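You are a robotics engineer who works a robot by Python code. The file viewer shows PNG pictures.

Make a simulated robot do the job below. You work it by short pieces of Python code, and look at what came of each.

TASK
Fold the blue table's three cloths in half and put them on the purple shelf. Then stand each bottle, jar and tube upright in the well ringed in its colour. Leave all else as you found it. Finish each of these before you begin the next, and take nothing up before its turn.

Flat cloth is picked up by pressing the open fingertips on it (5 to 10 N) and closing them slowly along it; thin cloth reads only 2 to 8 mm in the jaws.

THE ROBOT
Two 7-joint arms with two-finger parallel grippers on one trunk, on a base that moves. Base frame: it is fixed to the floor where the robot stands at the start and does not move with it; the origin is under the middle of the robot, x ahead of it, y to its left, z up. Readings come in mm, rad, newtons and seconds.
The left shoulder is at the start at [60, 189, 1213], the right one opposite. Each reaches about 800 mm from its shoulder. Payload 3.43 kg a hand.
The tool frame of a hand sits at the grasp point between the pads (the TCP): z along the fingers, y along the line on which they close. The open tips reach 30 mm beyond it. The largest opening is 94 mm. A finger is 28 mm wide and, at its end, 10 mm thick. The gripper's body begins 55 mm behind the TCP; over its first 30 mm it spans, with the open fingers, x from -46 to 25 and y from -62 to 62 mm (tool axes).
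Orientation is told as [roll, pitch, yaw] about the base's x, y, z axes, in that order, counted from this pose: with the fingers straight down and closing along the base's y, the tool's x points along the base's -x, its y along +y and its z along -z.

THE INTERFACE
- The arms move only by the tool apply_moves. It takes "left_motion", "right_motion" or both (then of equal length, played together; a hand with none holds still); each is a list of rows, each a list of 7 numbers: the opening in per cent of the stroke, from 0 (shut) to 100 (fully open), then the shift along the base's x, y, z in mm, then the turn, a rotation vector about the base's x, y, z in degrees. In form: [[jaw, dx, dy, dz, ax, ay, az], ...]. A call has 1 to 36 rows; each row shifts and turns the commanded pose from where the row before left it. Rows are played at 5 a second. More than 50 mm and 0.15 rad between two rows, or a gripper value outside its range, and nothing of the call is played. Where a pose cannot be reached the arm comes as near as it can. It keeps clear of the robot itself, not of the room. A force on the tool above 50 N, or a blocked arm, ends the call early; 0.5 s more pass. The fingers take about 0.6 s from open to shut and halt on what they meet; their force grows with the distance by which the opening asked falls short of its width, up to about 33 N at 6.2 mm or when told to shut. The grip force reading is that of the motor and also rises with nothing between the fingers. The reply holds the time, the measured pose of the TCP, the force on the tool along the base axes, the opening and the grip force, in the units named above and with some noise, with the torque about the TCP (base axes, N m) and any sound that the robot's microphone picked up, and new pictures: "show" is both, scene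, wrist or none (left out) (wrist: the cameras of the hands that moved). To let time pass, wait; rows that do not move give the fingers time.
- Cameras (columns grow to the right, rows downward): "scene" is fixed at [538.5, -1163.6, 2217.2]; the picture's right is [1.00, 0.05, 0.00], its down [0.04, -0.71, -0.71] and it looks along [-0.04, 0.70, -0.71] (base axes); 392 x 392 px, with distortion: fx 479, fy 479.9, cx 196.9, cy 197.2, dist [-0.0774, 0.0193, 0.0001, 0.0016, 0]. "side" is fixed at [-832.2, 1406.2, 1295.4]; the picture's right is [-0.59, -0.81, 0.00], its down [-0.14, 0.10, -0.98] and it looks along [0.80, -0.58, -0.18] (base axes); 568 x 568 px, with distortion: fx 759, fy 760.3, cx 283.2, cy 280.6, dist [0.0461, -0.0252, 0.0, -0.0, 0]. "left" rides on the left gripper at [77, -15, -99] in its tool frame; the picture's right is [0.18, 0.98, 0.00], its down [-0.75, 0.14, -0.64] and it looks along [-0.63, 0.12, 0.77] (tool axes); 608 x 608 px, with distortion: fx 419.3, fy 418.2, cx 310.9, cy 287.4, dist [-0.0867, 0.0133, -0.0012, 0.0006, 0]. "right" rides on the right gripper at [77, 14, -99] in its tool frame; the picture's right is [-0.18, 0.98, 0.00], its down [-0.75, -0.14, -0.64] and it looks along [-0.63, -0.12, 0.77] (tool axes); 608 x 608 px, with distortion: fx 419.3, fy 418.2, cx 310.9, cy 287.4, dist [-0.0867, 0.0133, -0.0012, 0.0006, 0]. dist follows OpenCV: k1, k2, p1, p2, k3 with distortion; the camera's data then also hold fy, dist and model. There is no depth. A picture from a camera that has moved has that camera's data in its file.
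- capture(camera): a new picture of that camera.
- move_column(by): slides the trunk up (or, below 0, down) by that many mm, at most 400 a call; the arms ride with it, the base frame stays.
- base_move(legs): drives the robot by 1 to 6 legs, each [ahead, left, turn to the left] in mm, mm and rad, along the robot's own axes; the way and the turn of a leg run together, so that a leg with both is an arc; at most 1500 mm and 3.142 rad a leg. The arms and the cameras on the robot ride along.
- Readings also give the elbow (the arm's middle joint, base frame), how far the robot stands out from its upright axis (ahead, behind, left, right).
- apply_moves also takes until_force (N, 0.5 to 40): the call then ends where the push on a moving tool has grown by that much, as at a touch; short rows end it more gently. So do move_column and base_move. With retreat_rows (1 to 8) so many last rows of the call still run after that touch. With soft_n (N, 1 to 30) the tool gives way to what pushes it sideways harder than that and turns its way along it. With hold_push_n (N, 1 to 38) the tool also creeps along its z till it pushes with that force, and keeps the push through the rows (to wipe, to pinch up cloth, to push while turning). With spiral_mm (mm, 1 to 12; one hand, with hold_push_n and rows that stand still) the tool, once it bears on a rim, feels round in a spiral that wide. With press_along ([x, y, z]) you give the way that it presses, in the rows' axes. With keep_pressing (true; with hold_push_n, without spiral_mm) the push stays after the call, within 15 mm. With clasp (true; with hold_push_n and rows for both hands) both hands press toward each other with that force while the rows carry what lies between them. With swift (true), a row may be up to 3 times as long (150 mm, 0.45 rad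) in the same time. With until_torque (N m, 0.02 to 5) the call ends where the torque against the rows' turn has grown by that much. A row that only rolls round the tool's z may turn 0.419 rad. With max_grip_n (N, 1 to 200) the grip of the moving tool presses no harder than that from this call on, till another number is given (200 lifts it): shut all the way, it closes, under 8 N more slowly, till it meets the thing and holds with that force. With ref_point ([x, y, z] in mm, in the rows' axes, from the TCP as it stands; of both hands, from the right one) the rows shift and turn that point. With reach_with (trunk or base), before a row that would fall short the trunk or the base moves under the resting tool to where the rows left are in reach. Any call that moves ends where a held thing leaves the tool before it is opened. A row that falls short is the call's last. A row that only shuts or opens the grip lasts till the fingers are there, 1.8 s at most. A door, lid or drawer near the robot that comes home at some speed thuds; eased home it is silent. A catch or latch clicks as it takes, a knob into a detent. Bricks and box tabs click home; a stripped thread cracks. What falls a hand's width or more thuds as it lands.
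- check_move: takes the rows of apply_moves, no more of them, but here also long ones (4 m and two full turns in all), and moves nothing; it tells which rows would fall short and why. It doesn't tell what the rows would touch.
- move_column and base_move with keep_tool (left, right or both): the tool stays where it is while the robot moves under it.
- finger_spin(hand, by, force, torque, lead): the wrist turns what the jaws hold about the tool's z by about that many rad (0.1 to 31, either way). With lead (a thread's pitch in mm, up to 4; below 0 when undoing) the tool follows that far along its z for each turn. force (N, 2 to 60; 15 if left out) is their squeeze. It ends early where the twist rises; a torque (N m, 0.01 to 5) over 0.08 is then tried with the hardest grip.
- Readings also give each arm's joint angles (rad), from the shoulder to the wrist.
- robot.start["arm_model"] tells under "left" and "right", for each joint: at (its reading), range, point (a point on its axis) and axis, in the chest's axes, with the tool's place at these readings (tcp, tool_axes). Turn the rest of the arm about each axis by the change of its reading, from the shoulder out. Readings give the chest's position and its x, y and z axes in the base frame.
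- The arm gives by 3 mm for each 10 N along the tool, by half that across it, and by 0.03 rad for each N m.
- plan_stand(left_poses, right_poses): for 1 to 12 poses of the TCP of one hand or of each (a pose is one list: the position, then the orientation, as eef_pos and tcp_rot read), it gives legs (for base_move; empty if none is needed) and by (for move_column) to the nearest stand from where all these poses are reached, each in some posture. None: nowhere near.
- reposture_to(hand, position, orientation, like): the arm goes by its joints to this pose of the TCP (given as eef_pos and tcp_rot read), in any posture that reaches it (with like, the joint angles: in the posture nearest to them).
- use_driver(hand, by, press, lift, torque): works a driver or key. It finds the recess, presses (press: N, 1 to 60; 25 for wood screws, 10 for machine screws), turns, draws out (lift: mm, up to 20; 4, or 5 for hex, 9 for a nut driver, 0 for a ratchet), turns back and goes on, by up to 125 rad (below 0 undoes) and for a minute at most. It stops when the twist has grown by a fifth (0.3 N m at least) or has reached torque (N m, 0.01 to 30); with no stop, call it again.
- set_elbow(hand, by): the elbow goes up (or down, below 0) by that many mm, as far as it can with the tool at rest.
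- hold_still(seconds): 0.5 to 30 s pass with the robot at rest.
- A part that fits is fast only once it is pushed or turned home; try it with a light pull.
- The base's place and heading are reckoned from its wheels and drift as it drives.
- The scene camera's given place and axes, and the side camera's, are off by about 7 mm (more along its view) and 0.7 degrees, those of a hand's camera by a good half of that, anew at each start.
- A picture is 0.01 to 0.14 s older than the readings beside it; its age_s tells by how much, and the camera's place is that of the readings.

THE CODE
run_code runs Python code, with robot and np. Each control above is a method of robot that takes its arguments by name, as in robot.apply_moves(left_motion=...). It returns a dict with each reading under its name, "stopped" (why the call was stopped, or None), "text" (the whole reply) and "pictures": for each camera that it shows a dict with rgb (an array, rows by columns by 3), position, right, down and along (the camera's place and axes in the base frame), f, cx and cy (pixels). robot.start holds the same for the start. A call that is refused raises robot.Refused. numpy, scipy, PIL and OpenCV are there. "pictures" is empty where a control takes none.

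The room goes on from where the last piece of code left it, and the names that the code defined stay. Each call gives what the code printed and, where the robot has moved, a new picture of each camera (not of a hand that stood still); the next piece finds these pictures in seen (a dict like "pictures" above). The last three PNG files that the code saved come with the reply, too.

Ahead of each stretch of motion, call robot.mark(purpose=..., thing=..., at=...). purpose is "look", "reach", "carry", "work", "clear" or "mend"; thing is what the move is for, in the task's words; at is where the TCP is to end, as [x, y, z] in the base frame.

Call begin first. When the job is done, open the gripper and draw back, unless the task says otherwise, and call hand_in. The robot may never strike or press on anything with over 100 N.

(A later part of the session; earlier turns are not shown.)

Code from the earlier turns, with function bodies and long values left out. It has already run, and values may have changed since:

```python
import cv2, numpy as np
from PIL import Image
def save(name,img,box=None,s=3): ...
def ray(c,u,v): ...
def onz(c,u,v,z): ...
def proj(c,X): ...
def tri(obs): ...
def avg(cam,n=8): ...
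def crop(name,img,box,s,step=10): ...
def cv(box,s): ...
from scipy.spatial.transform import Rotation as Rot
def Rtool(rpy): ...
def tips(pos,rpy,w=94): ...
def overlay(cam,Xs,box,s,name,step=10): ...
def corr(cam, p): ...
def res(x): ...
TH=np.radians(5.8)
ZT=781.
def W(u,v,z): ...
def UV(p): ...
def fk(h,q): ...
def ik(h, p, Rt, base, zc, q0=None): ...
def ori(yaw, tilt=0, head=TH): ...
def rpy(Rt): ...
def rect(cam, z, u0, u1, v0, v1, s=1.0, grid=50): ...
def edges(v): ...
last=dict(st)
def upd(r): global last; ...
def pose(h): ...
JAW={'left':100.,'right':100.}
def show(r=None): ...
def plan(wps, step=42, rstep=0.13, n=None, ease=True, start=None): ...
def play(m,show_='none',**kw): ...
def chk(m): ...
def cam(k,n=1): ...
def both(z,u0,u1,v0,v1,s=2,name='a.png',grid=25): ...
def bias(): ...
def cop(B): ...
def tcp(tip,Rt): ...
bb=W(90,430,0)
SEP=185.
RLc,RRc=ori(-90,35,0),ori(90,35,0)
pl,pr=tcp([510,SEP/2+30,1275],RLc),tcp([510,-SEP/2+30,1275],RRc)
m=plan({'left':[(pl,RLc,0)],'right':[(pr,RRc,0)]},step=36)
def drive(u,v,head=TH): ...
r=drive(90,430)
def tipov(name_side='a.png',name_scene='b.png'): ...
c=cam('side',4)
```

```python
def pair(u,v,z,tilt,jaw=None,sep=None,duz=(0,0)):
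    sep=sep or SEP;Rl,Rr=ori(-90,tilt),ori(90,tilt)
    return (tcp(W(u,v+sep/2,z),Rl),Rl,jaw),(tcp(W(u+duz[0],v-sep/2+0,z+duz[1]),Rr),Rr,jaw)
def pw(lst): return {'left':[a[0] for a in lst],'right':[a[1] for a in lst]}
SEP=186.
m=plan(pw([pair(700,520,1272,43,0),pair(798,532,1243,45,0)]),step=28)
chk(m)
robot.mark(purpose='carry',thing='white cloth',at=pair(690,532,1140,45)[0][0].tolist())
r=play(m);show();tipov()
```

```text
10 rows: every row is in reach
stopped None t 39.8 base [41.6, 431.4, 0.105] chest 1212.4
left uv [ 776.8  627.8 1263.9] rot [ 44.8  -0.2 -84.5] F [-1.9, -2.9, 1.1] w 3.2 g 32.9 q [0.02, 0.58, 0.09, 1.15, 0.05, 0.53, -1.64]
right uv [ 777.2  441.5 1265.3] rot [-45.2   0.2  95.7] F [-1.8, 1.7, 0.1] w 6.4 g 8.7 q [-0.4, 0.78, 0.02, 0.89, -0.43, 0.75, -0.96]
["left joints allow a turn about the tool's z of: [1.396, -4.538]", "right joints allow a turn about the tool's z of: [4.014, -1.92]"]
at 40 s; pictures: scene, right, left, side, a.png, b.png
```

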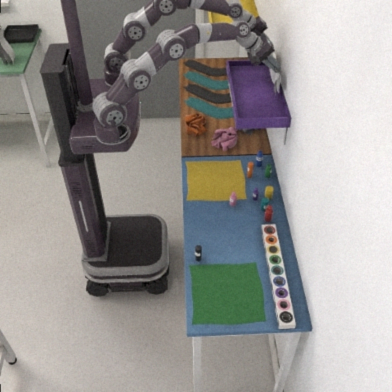

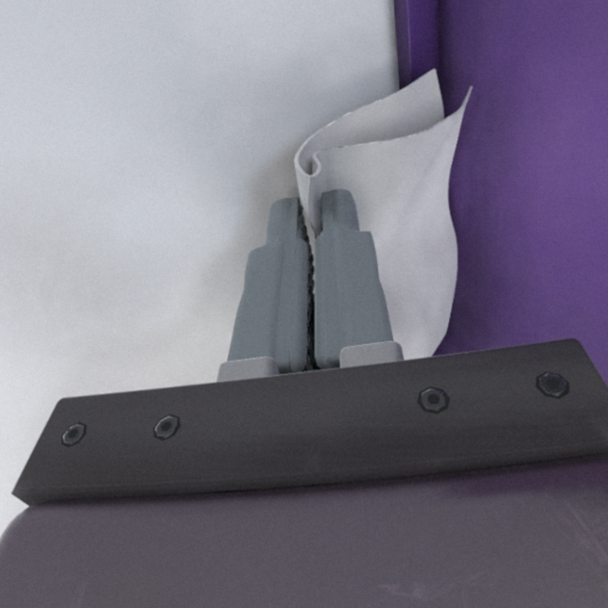

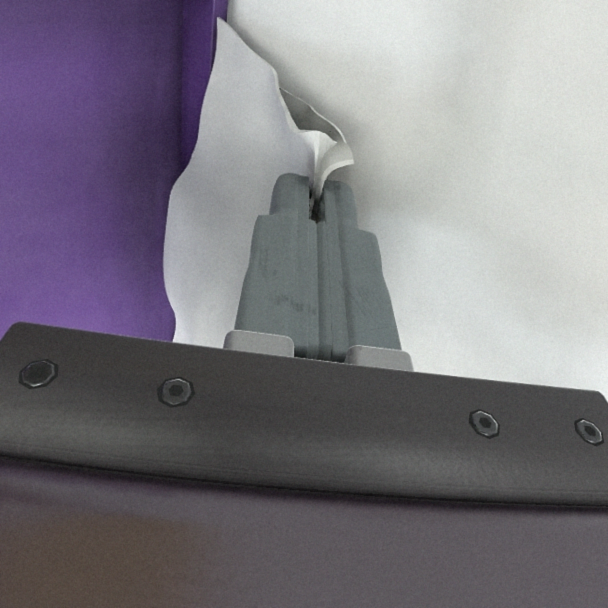

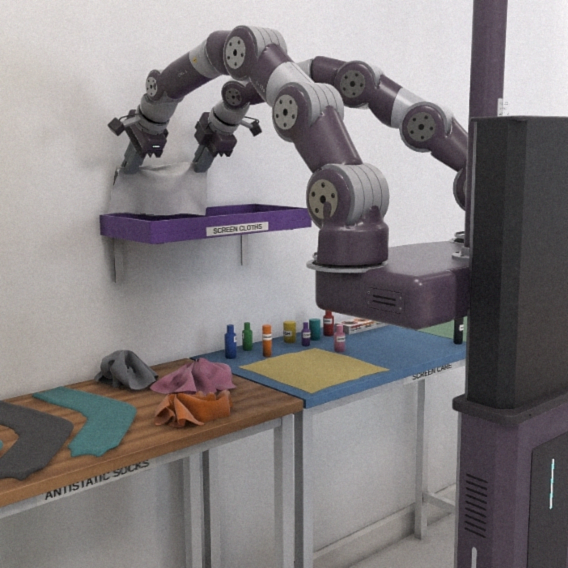

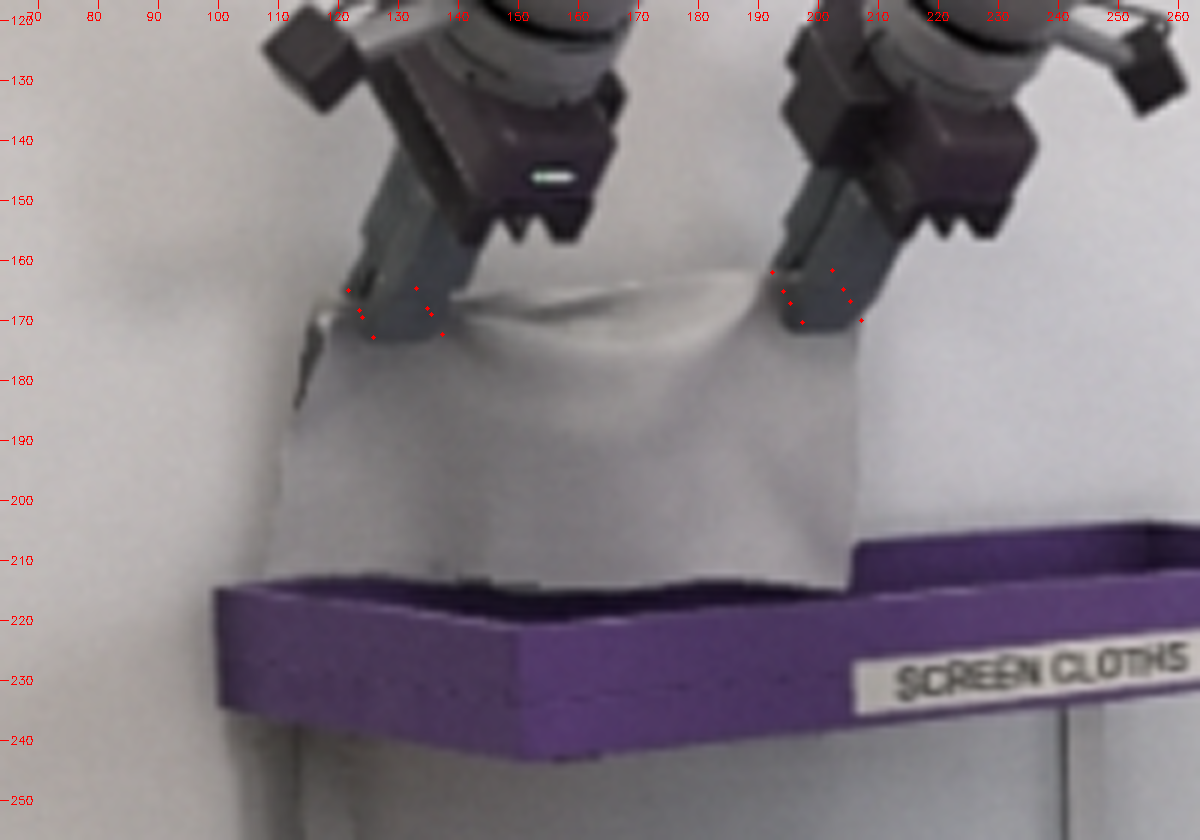

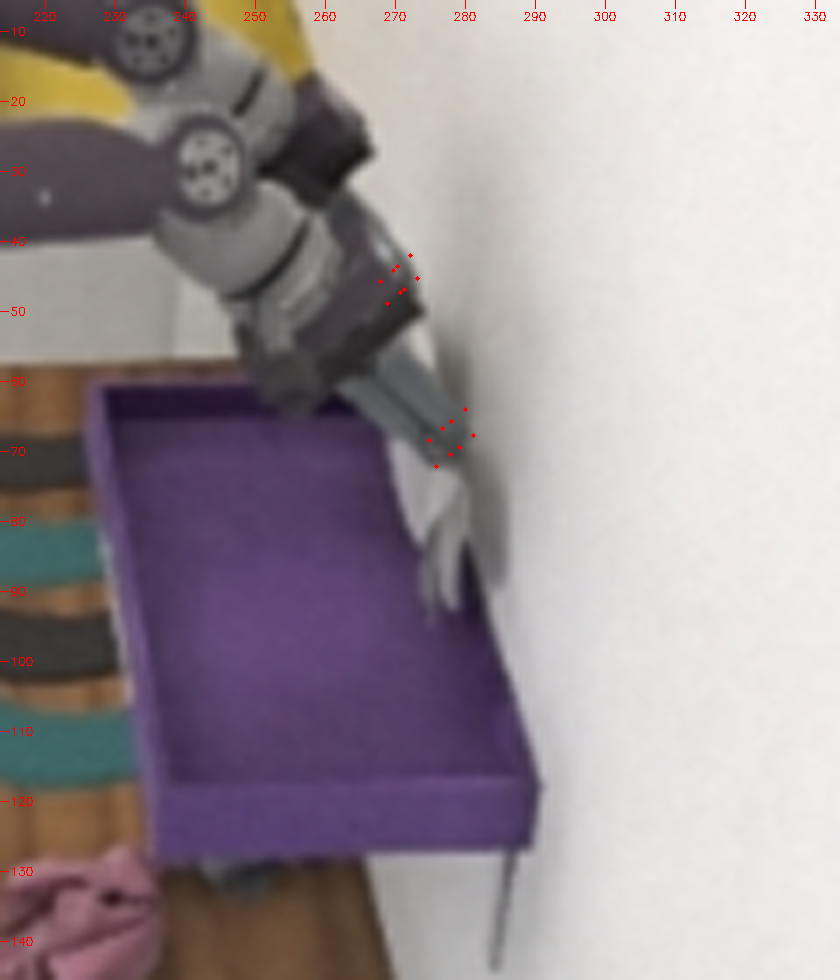

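```python
v=534
m=plan(pw([pair(787,v,1228,45),pair(770,v,1211,45),pair(746,v,1190,45),pair(718,v,1165,46),pair(695,v,1146,47),pair(684,v,1140,48)]),step=13)
chk(m)
robot.mark(purpose='carry',thing='white cloth',at=pair(684,v,1140,48)[0][0].tolist())
r=play(m);show();tipov()
Image.fromarray(rect(cam('scene',6),1125,600,850,230,710,2.5)).save('c.png')
```

```text
15 rows: every row is in reach
stopped None t 43.5 base [41.6, 431.4, 0.105] chest 1212.1
left uv [ 661.1  625.9 1160.1] rot [ 48.    0.  -83.8] F [-1.3, -3.0, 0.6] w 3.2 g 32.4 q [0.02, -0.08, 0.96, 1.39, 0.4, 0.04, -1.99]
right uv [ 661.5  440.7 1159.8] rot [-47.5  -0.2  96.1] F [-1.2, 1.7, 0.3] w 6.4 g 8.4 q [-0.51, 0.23, 0.66, 1.36, -1.24, 0.39, 0.0]
["left joints allow a turn about the tool's z of: [1.396, -6.283]", "right joints allow a turn about the tool's z of: [3.665, -3.316]"]
at 43 s; pictures: scene, right, left, side, a.png, b.png, c.png
```

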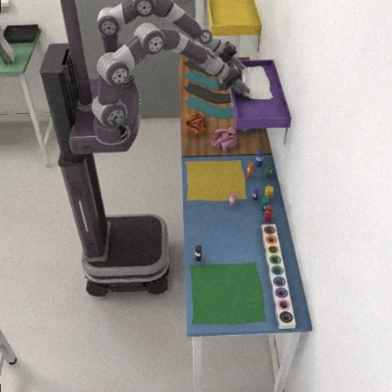

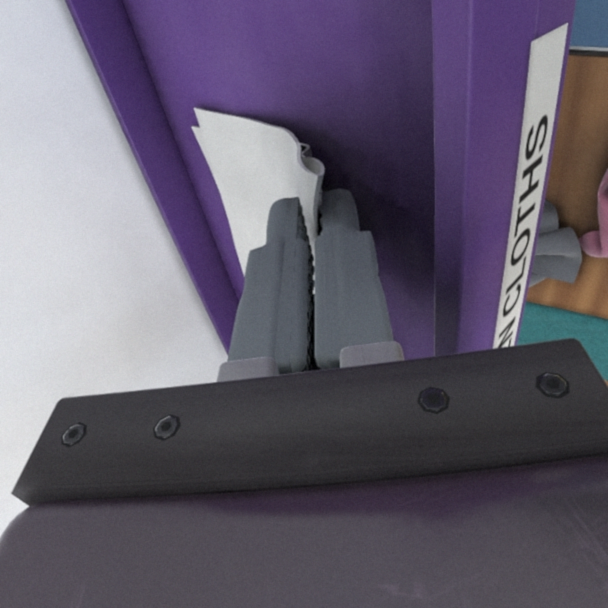

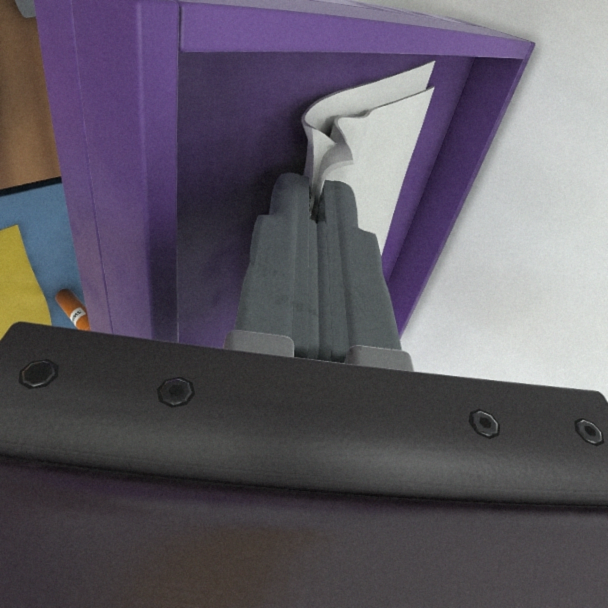

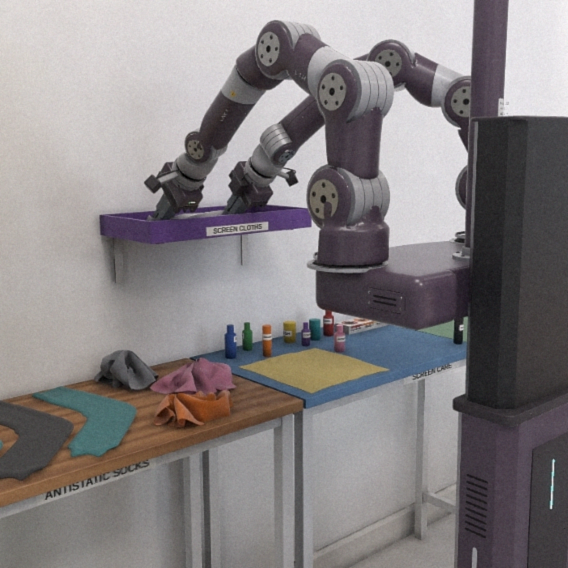

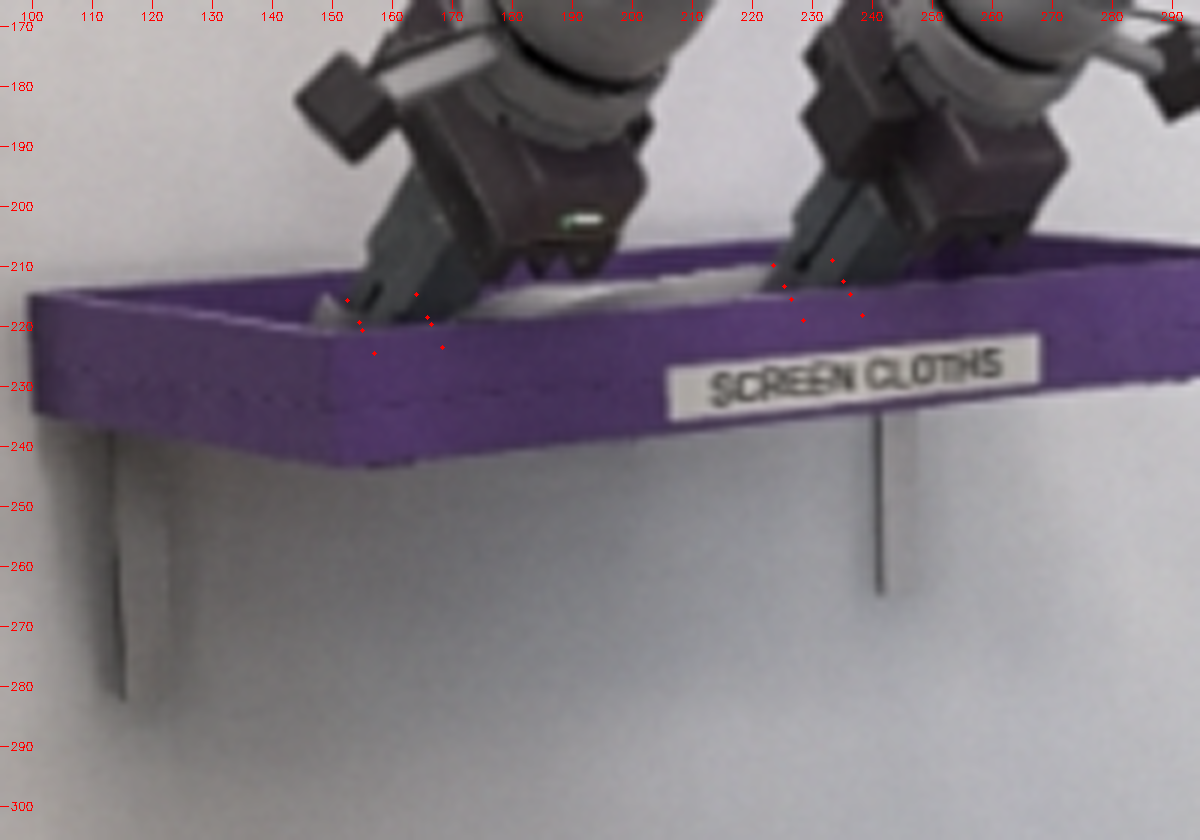

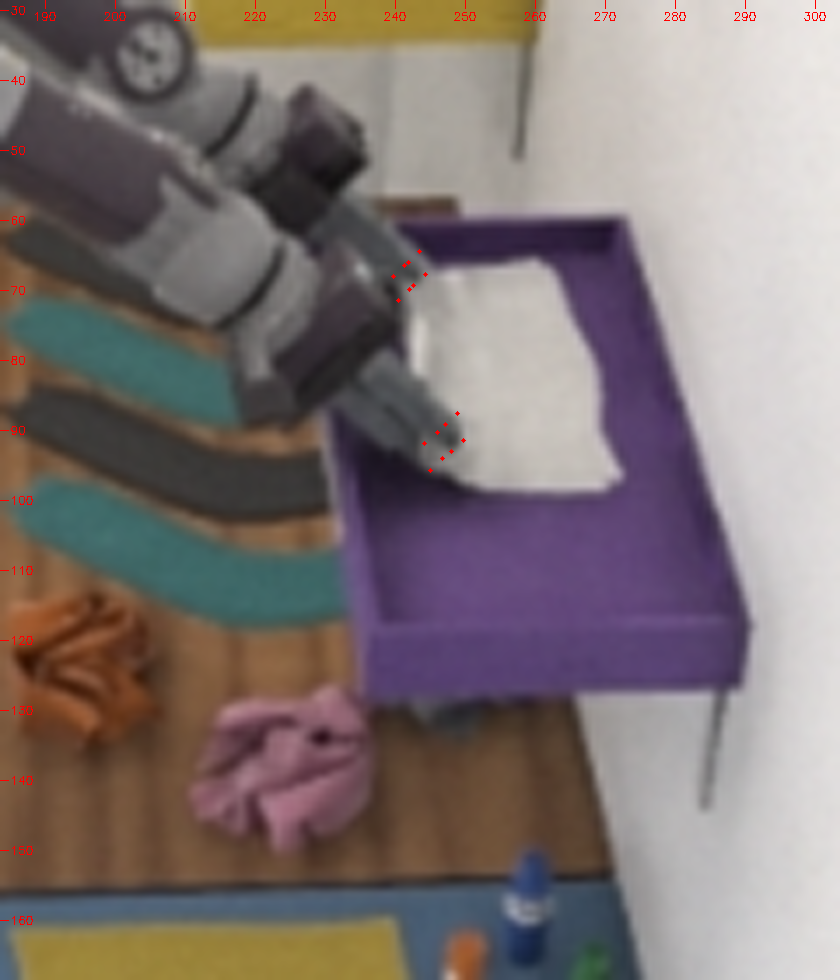

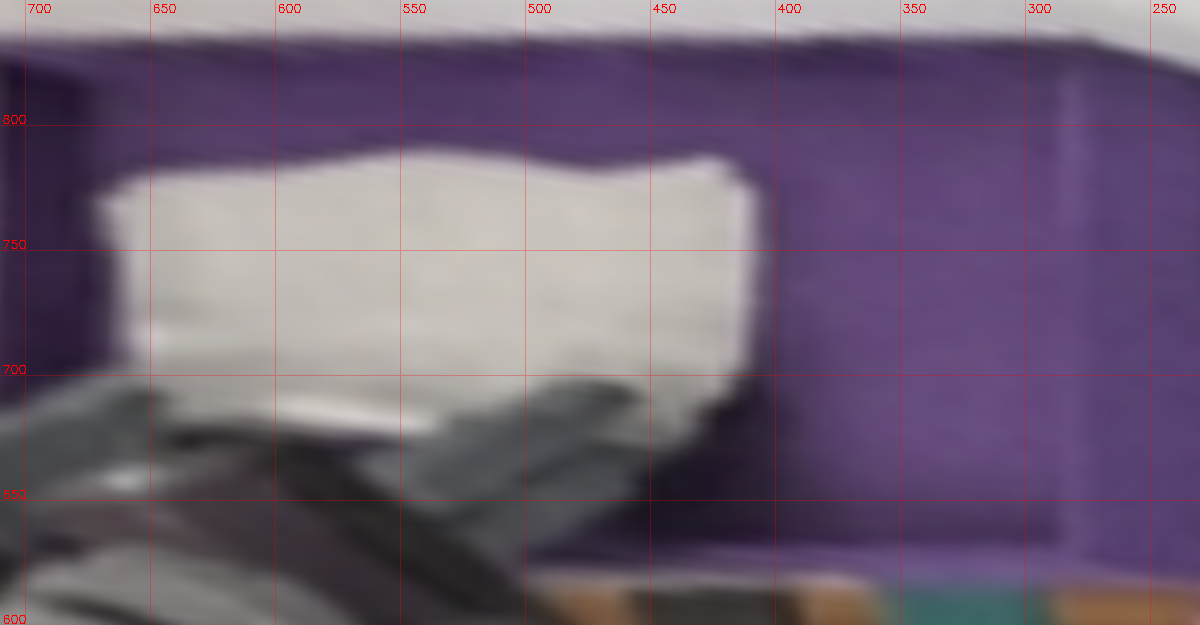

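```python
c=cam('left',2)
for nm,(x,y),ax,val in(('front',(180,52),0,630),('back',(473,57),0,821),('ftop',(181,2),0,630)):
    o,d=ray(c,x,y);o=UV(o);d=UV(d);print(nm,(o+d*(val-o[ax])/d[ax]).round(0),(o+d*(680-o[1])/d[1]).round(0))
def release():
    steps=[(22,3,5),(22,-4,1),(22,-8,2),(22,-10,8),(22,-16,16),(22,-24,24)]
    rows=[[j,*W(a_,0,b_),0,0,0] for j,a_,b_ in steps]
    return play({'left_motion':rows,'right_motion':rows})
robot.mark(purpose='clear',thing='white cloth',at=(pose('left')[0]+W(-59,0,56)).tolist())
r=release();show()
both(1124,600,850,380,710,2,'a.png',25)
Image.fromarray(rect(cam('scene',6),1125,600,850,230,710,2.5)).save('c.png')
```

```text
front [ 630.  677. 1147.] [ 622.  680. 1159.]
back [ 821.  669. 1124.] [ 720.  680. 1163.]
ftop [ 630.  685. 1147.] [ 653.  680. 1113.]
stopped None t 45.4 base [41.6, 431.4, 0.105] chest 1216.1
left uv [ 602.   626.  1216.3] rot [ 48.3   0.  -83.8] F [-1.6, -2.9, 0.7] w 21.2 g 0.1 q [0.03, -0.22, 0.7, 1.76, 0.36, 0.06, -1.95]
right uv [ 601.9  440.2 1215.8] rot [-47.9  -0.1  96. ] F [-1.8, 1.5, 0.2] w 20.4 g 0.0 q [-0.59, -0.05, 0.73, 1.48, -1.1, 0.48, -0.1]
["left joints allow a turn about the tool's z of: [1.222, -6.283]", "right joints allow a turn about the tool's z of: [3.316, -3.142]"]
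at 45 s; pictures: scene, right, left, side, a.png, c.png
```

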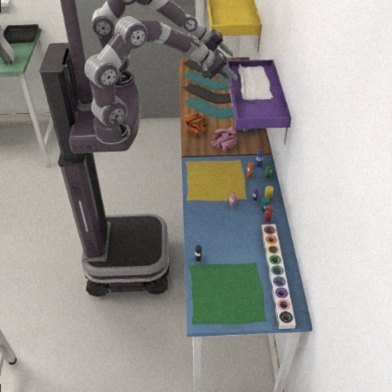

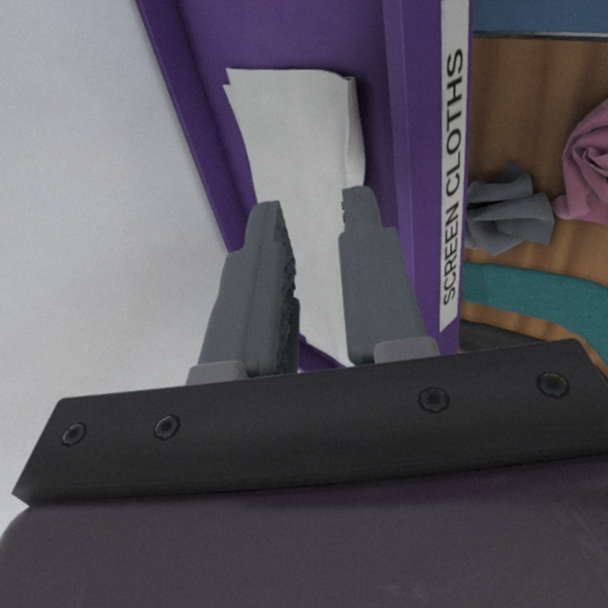

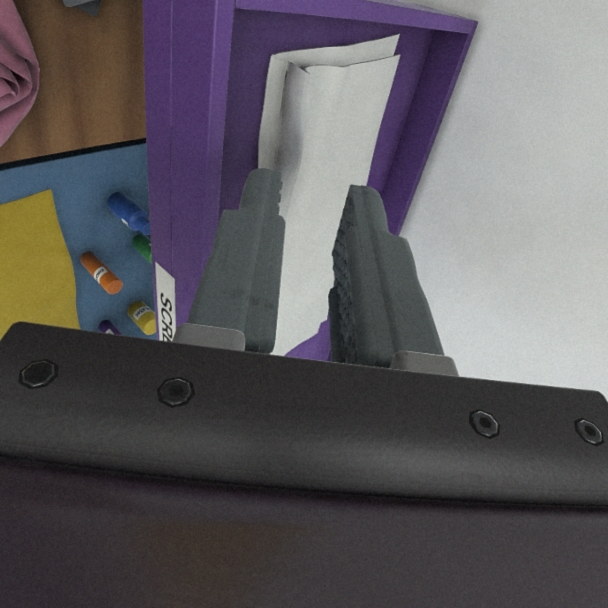

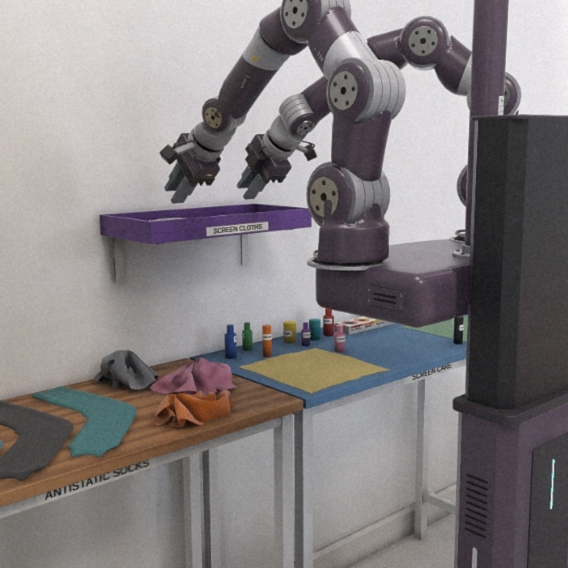

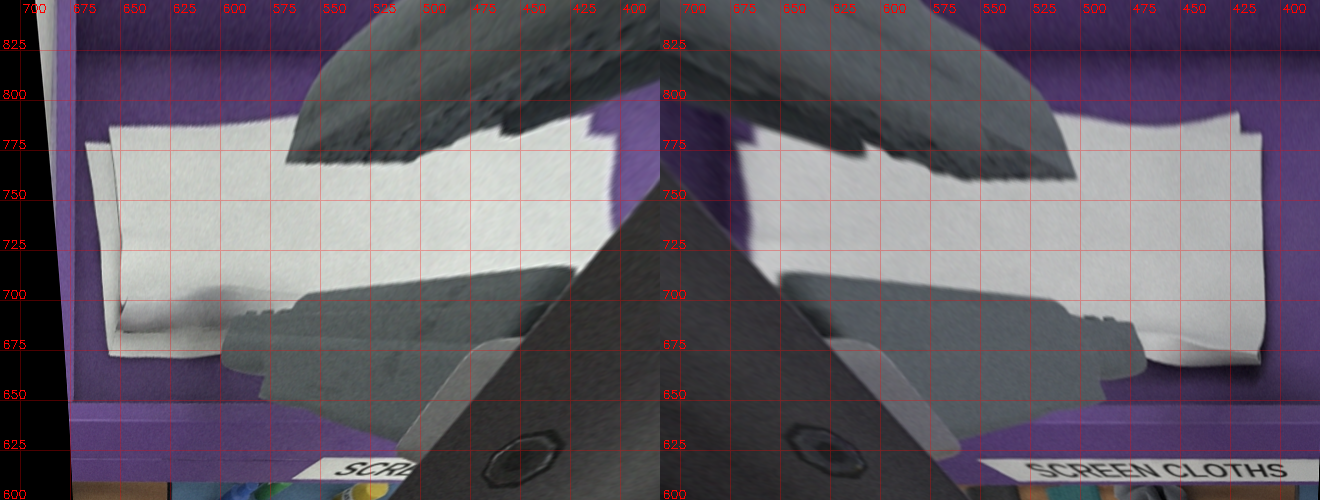

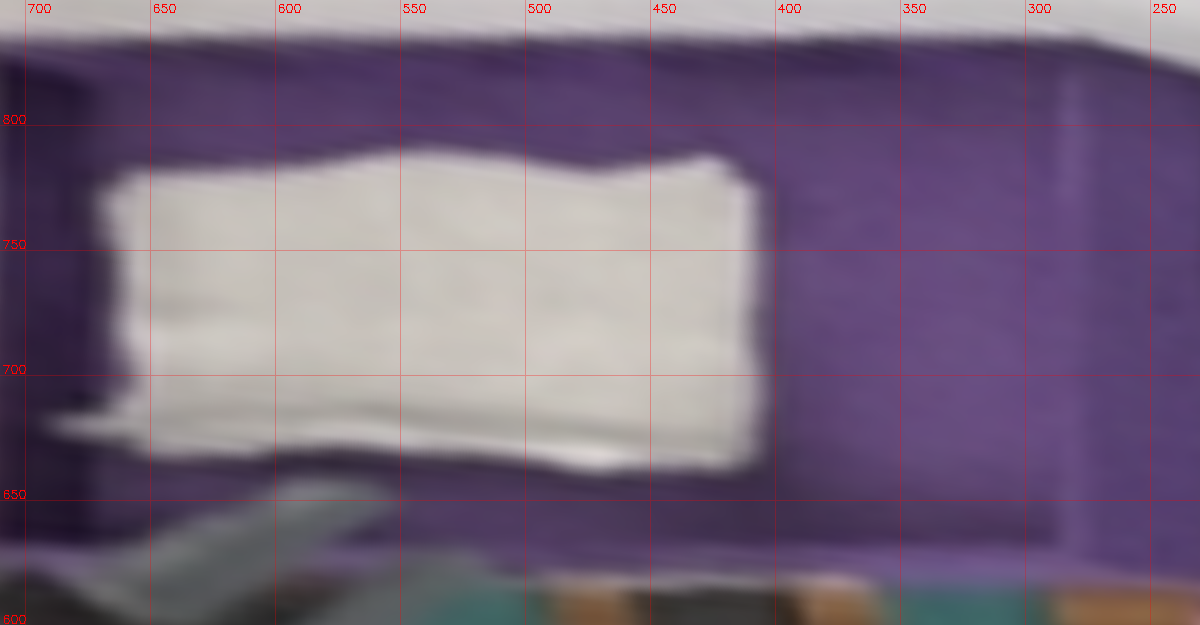

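```python
crop('a.png',cam('left',3)['rgb'],(220,10,460,250),4,20)
crop('b.png',cam('right',3)['rgb'],(200,40,420,260),4,20)
crop('c.png',cam('side',8)['rgb'],(95,190,255,250),8,10)
```

```text
at 45 s; pictures: a.png, b.png, c.png
```

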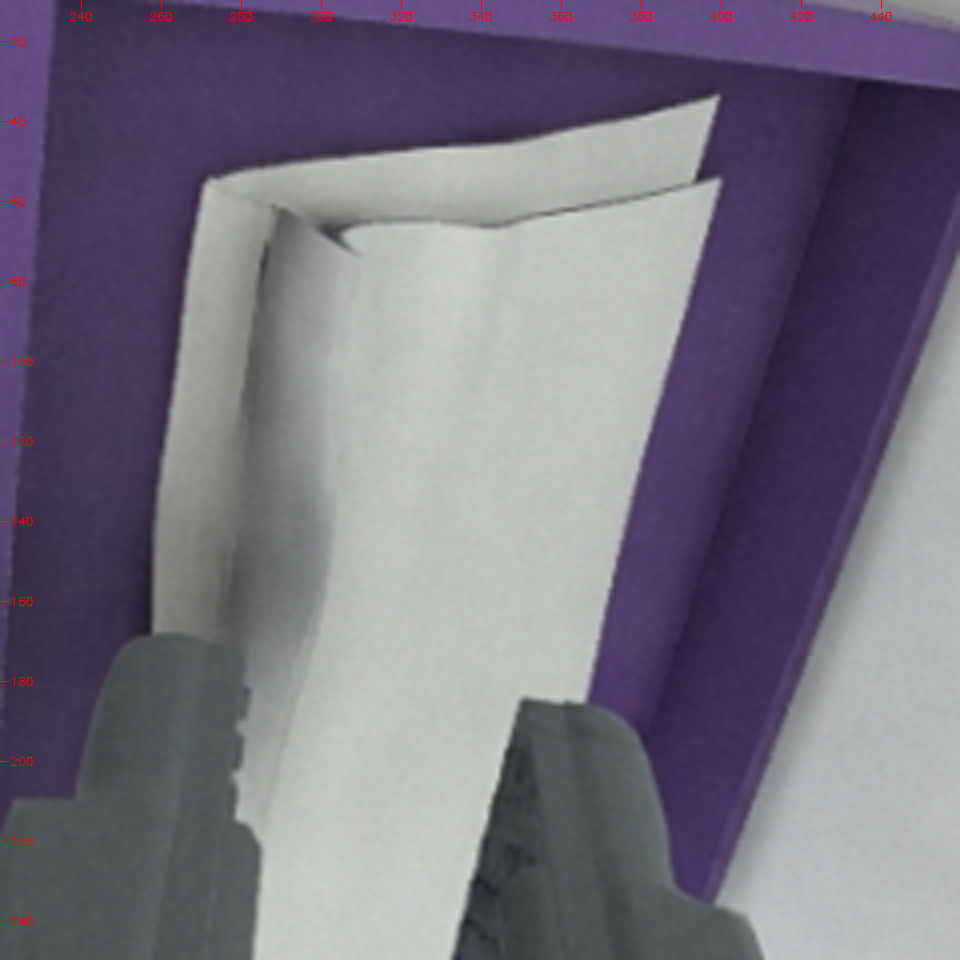

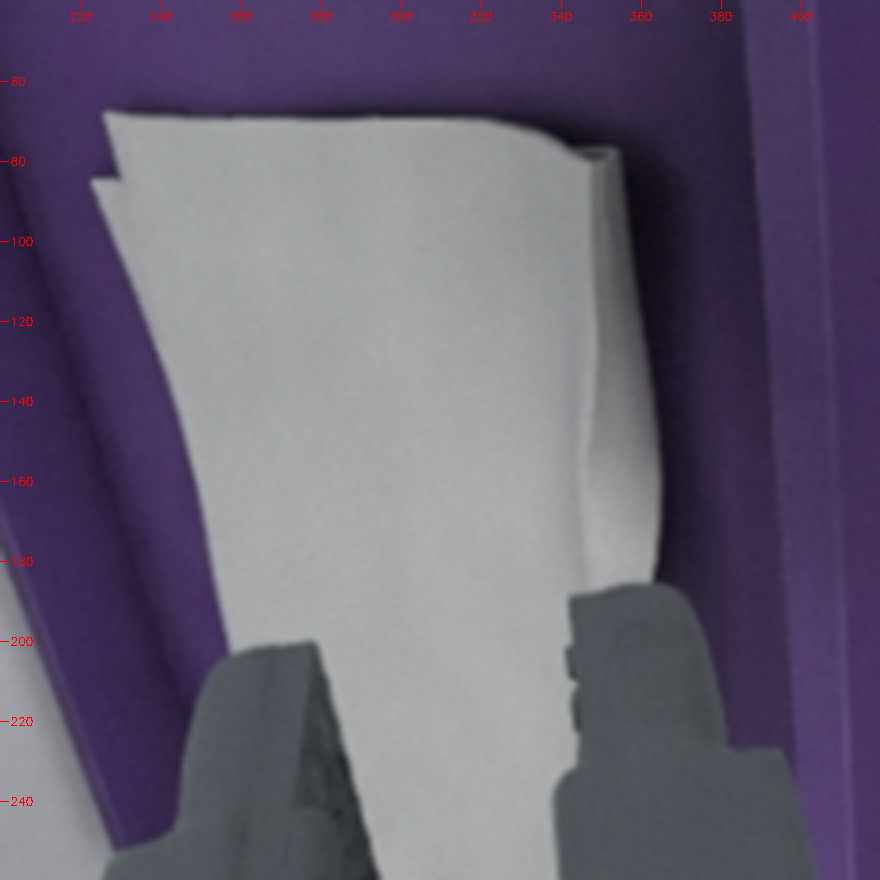

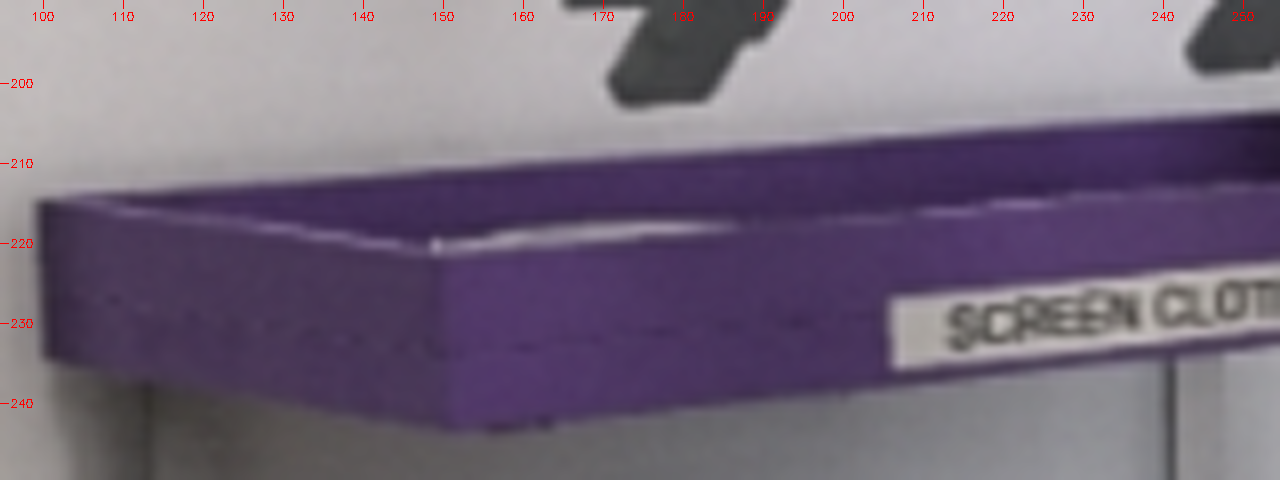

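```python
SEP=187.
JP=46
m=plan(pw([pair(535,470,1165,27,30),pair(505,360,1010,7,JP),pair(545,309,870,0,JP),pair(555,307,ZT+13,.6,JP)]),step=44)
chk(m)
robot.mark(purpose='reach',thing='yellow cloth',at=pair(555,307,ZT+13,0)[0][0].tolist())
for k in m: m[k]+= [[JP,0,0,0,0,0,0]]
r=play(m);show();B=bias()
both(782.5,400,720,130,480,name='b.png')
```

```text
15 rows: every row is in reach
stopped None t 49.8 base [41.6, 431.4, 0.105] chest 1216.0
left uv [554.9 400.6 823.7] rot [  0.3  -0.2 -84.6] F [-2.2, -1.0, 0.7] w 42.0 g 0.2 q [-0.48, 1.12, 0.44, 1.1, 0.0, 0.48, -1.1]
right uv [555.1 213.8 823.1] rot [-0.4 -0.1 95.9] F [-1.1, 1.0, 1.0] w 42.4 g 0.1 q [0.06, 0.95, 0.6, 1.28, 0.0, 0.3, -1.63]
["left joints allow a turn about the tool's z of: [1.92, -4.014]", "right joints allow a turn about the tool's z of: [4.538, -1.396]"]
at 50 s; pictures: scene, right, left, side, b.png
```

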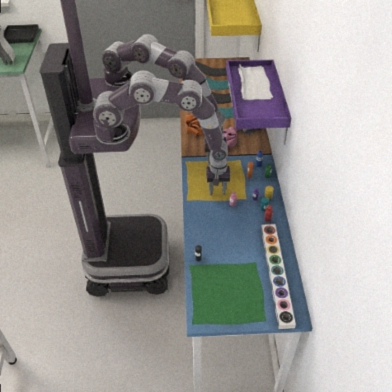

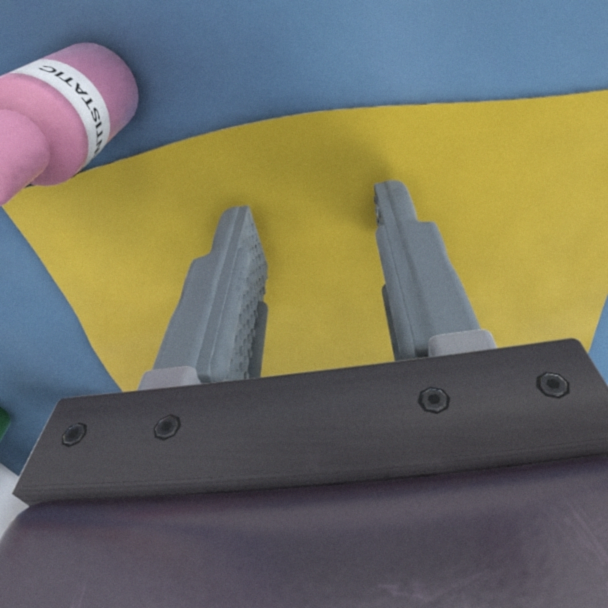

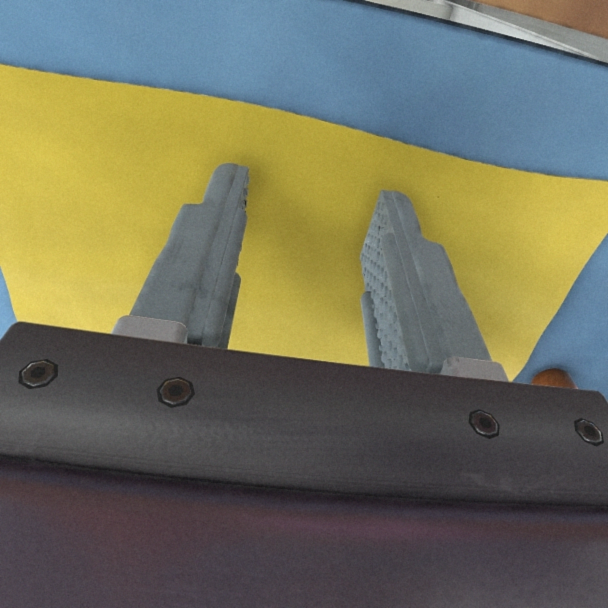

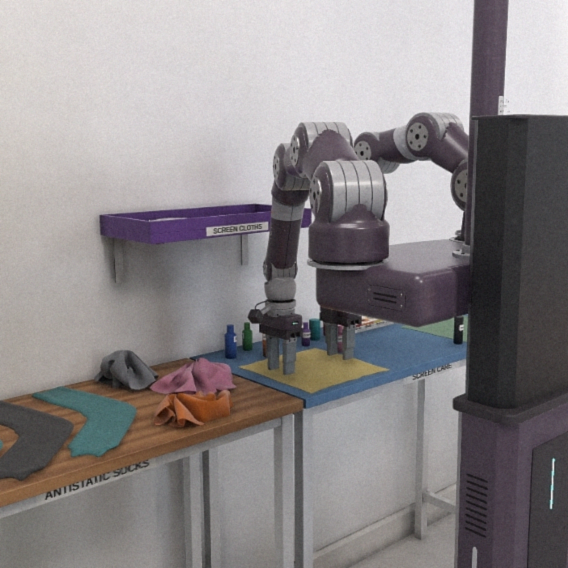

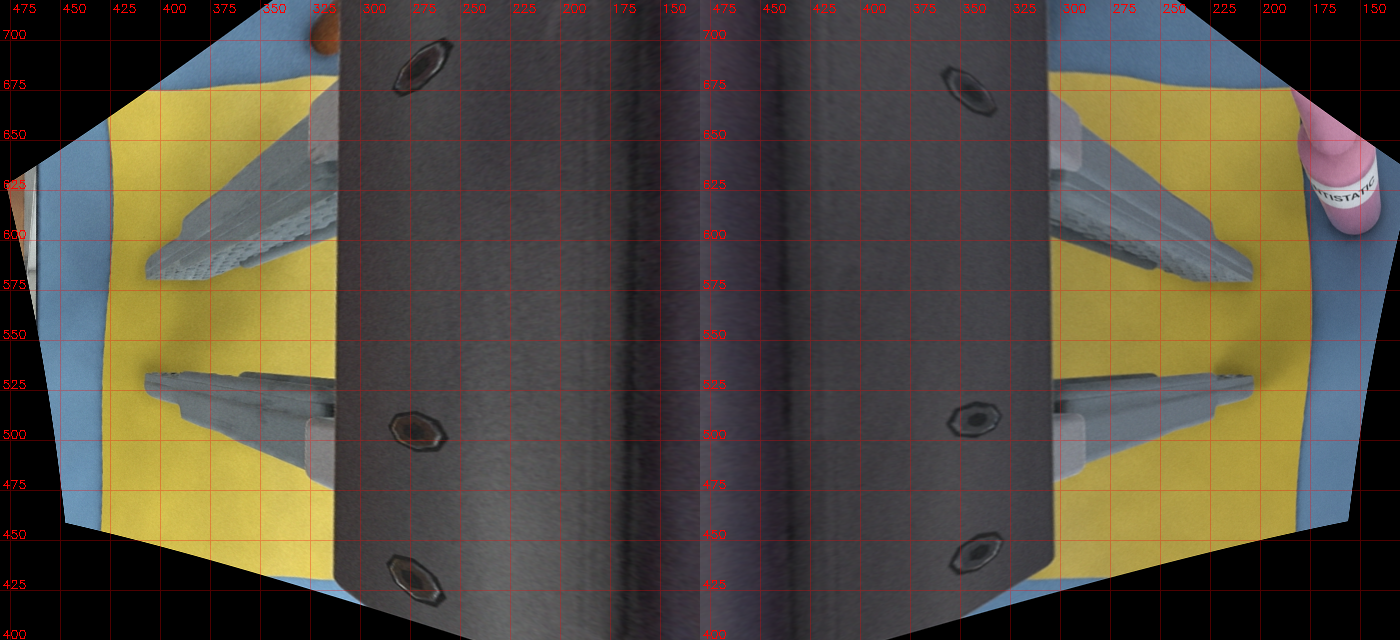

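```python
robot.mark(purpose='reach',thing='yellow cloth',at=W(552,397,812).tolist())
z=[[JP,0,0,0,0,0,0]]
m={'left_motion':[[JP,*W(-3,-3,-9),*W(0,-.2,0)]]+z*5,'right_motion':[[JP,*W(-3,-4,-8),*W(0,-.2,0)]]+z*5}
r=play(m,hold_push_n=8);show();print(cop(B))
```

```text
stopped None t 51.2 base [41.5, 431.4, 0.105] chest 1215.8
left uv [551.9 398.5 812.8] rot [  0.6  -0.1 -84.7] F [-2.4, 0.9, 8.5] w 42.0 g 0.4 q [-0.5, 1.15, 0.44, 1.08, -0.01, 0.46, -1.08]
right uv [552.4 210.3 814.2] rot [-0.5  0.  95.9] F [-2.1, 2.1, 8.4] w 42.4 g 0.1 q [0.07, 0.98, 0.6, 1.26, 0.0, 0.29, -1.64]
["left joints allow a turn about the tool's z of: [1.92, -4.014]", "right joints allow a turn about the tool's z of: [4.538, -1.222]"]
{'left': (np.float64(-27.0), np.float64(5.7), array([-0. ,  1.9,  7.8])), 'right': (np.float64(-0.9), np.float64(-8.5), array([-0.9,  1.2,  7.4]))}
at 51 s; pictures: scene, right, left, side
```

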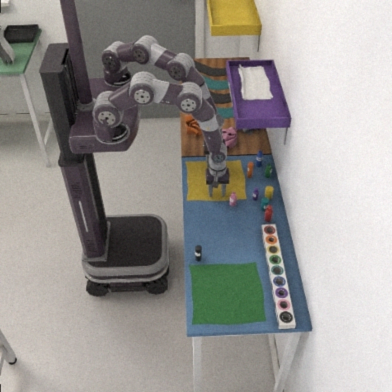

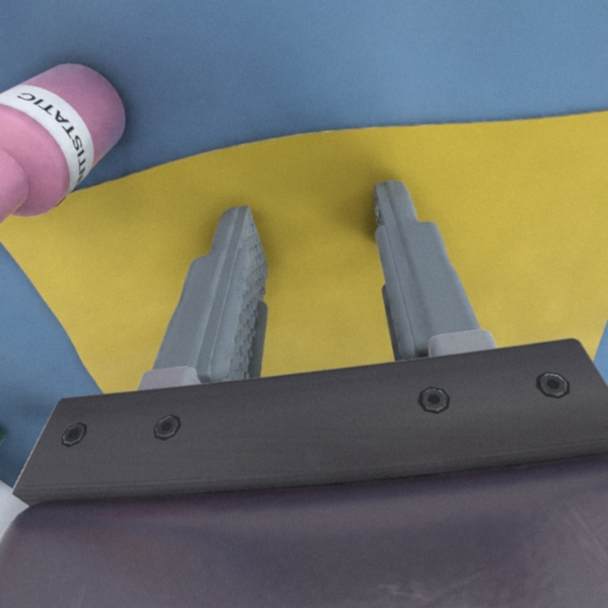

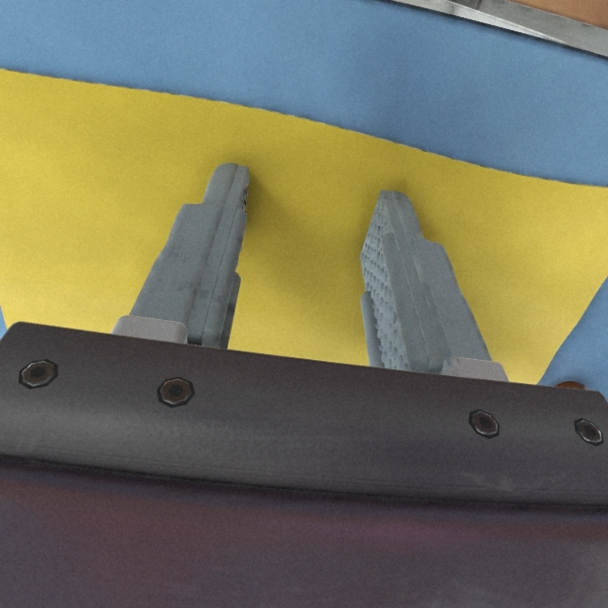

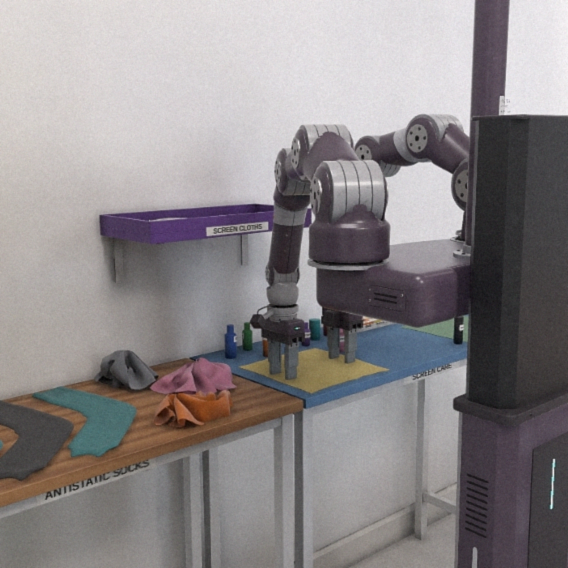

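```python
robot.mark(purpose='work',thing='yellow cloth',at=pose('left')[0].tolist())
def level(B,gain=.026,push=8):
    c=cop(B);m={h+'_motion':[[JAW[h],0,0,0,*W(0,-gain*c[h][0] if abs(c[h][0])>5 else 0,0)]]+[[JAW[h],0,0,0,0,0,0]]*2 for h in c}
    play(m,hold_push_n=push);c=cop(B);print(c);return max(abs(c[h][0]) for h in c)
def pinch():
    rows=[[j,0,0,0,0,0,0] for j in (39,32,25,18,11,0)]
    return play({'left_motion':rows,'right_motion':rows},hold_push_n=8)
if level(B)<9:
    r=pinch();show();print(cop(B))
    both(782.5,400,720,130,480,name='b.png')
    Image.fromarray(rect(cam('scene',4),782.5,390,750,100,500,2)).save('a.png')
```

```text
{'left': (np.float64(9.4), np.float64(-1.1), array([-0.9,  1.8,  7.7])), 'right': (np.float64(-1.8), np.float64(-8.9), array([-0.7,  1.5,  6.9]))}
at 52 s; pictures: scene, side
```

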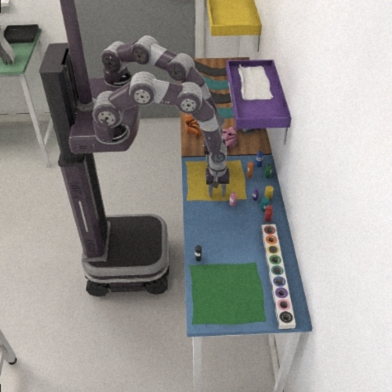

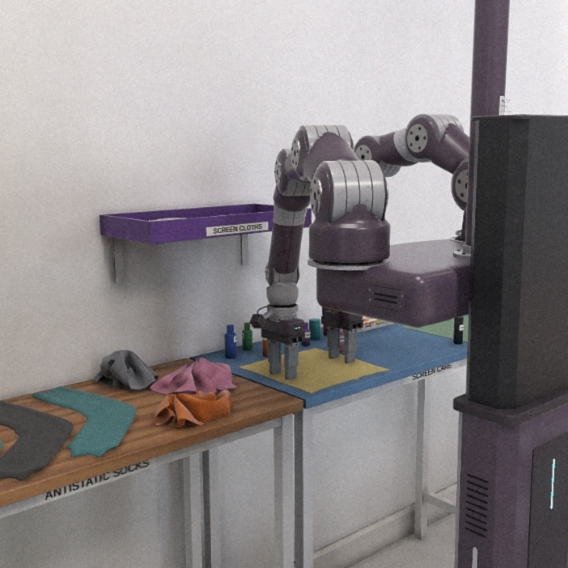

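```python
def pinch(tl=0,tr=0):
    m={}
    for h,t in(('left',tl),('right',tr)):
        m[h+'_motion']=[[j,0,0,0,*W(0,t if i==0 else 0,0)] for i,j in enumerate((40,33,26,19,12,0))]
    return play(m,hold_push_n=8)
r=pinch(-.17,0);show();print(cop(B))
both(782.5,400,720,130,480,name='b.png')
Image.fromarray(rect(cam('scene',4),782.5,390,750,100,500,2)).save('a.png')
```

```text
stopped stopped in row 4 (left hand): the held thing left the tool; the commanded pose is now the measured one t 53.9 base [41.6, 431.4, 0.105] chest 1215.6
left uv [552.6 397.2 813.2] rot [  0.1  -0.2 -84.3] F [-1.6, -1.3, 1.0] w 18.4 g 0.1 q [-0.49, 1.16, 0.43, 1.08, 0.0, 0.48, -1.09]
right uv [552.1 209.5 814.5] rot [-0.5 -0.1 95.8] F [-1.2, 1.3, 3.0] w 18.4 g 1.3 q [0.07, 0.98, 0.6, 1.26, 0.01, 0.29, -1.65]
["left joints allow a turn about the tool's z of: [1.92, -4.014]", "right joints allow a turn about the tool's z of: [4.538, -1.222]", 'stopped in row 4 (left hand): the held thing left the tool; the commanded pose is now the measured one']
{'left': (np.float64(-345.0), np.float64(165.7), array([ 0.6, -0.4,  0.3])), 'right': (np.float64(31.4), np.float64(-2.7), array([-0.1,  0.3,  2. ]))}
at 54 s; pictures: scene, right, left, side, b.png, a.png
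```

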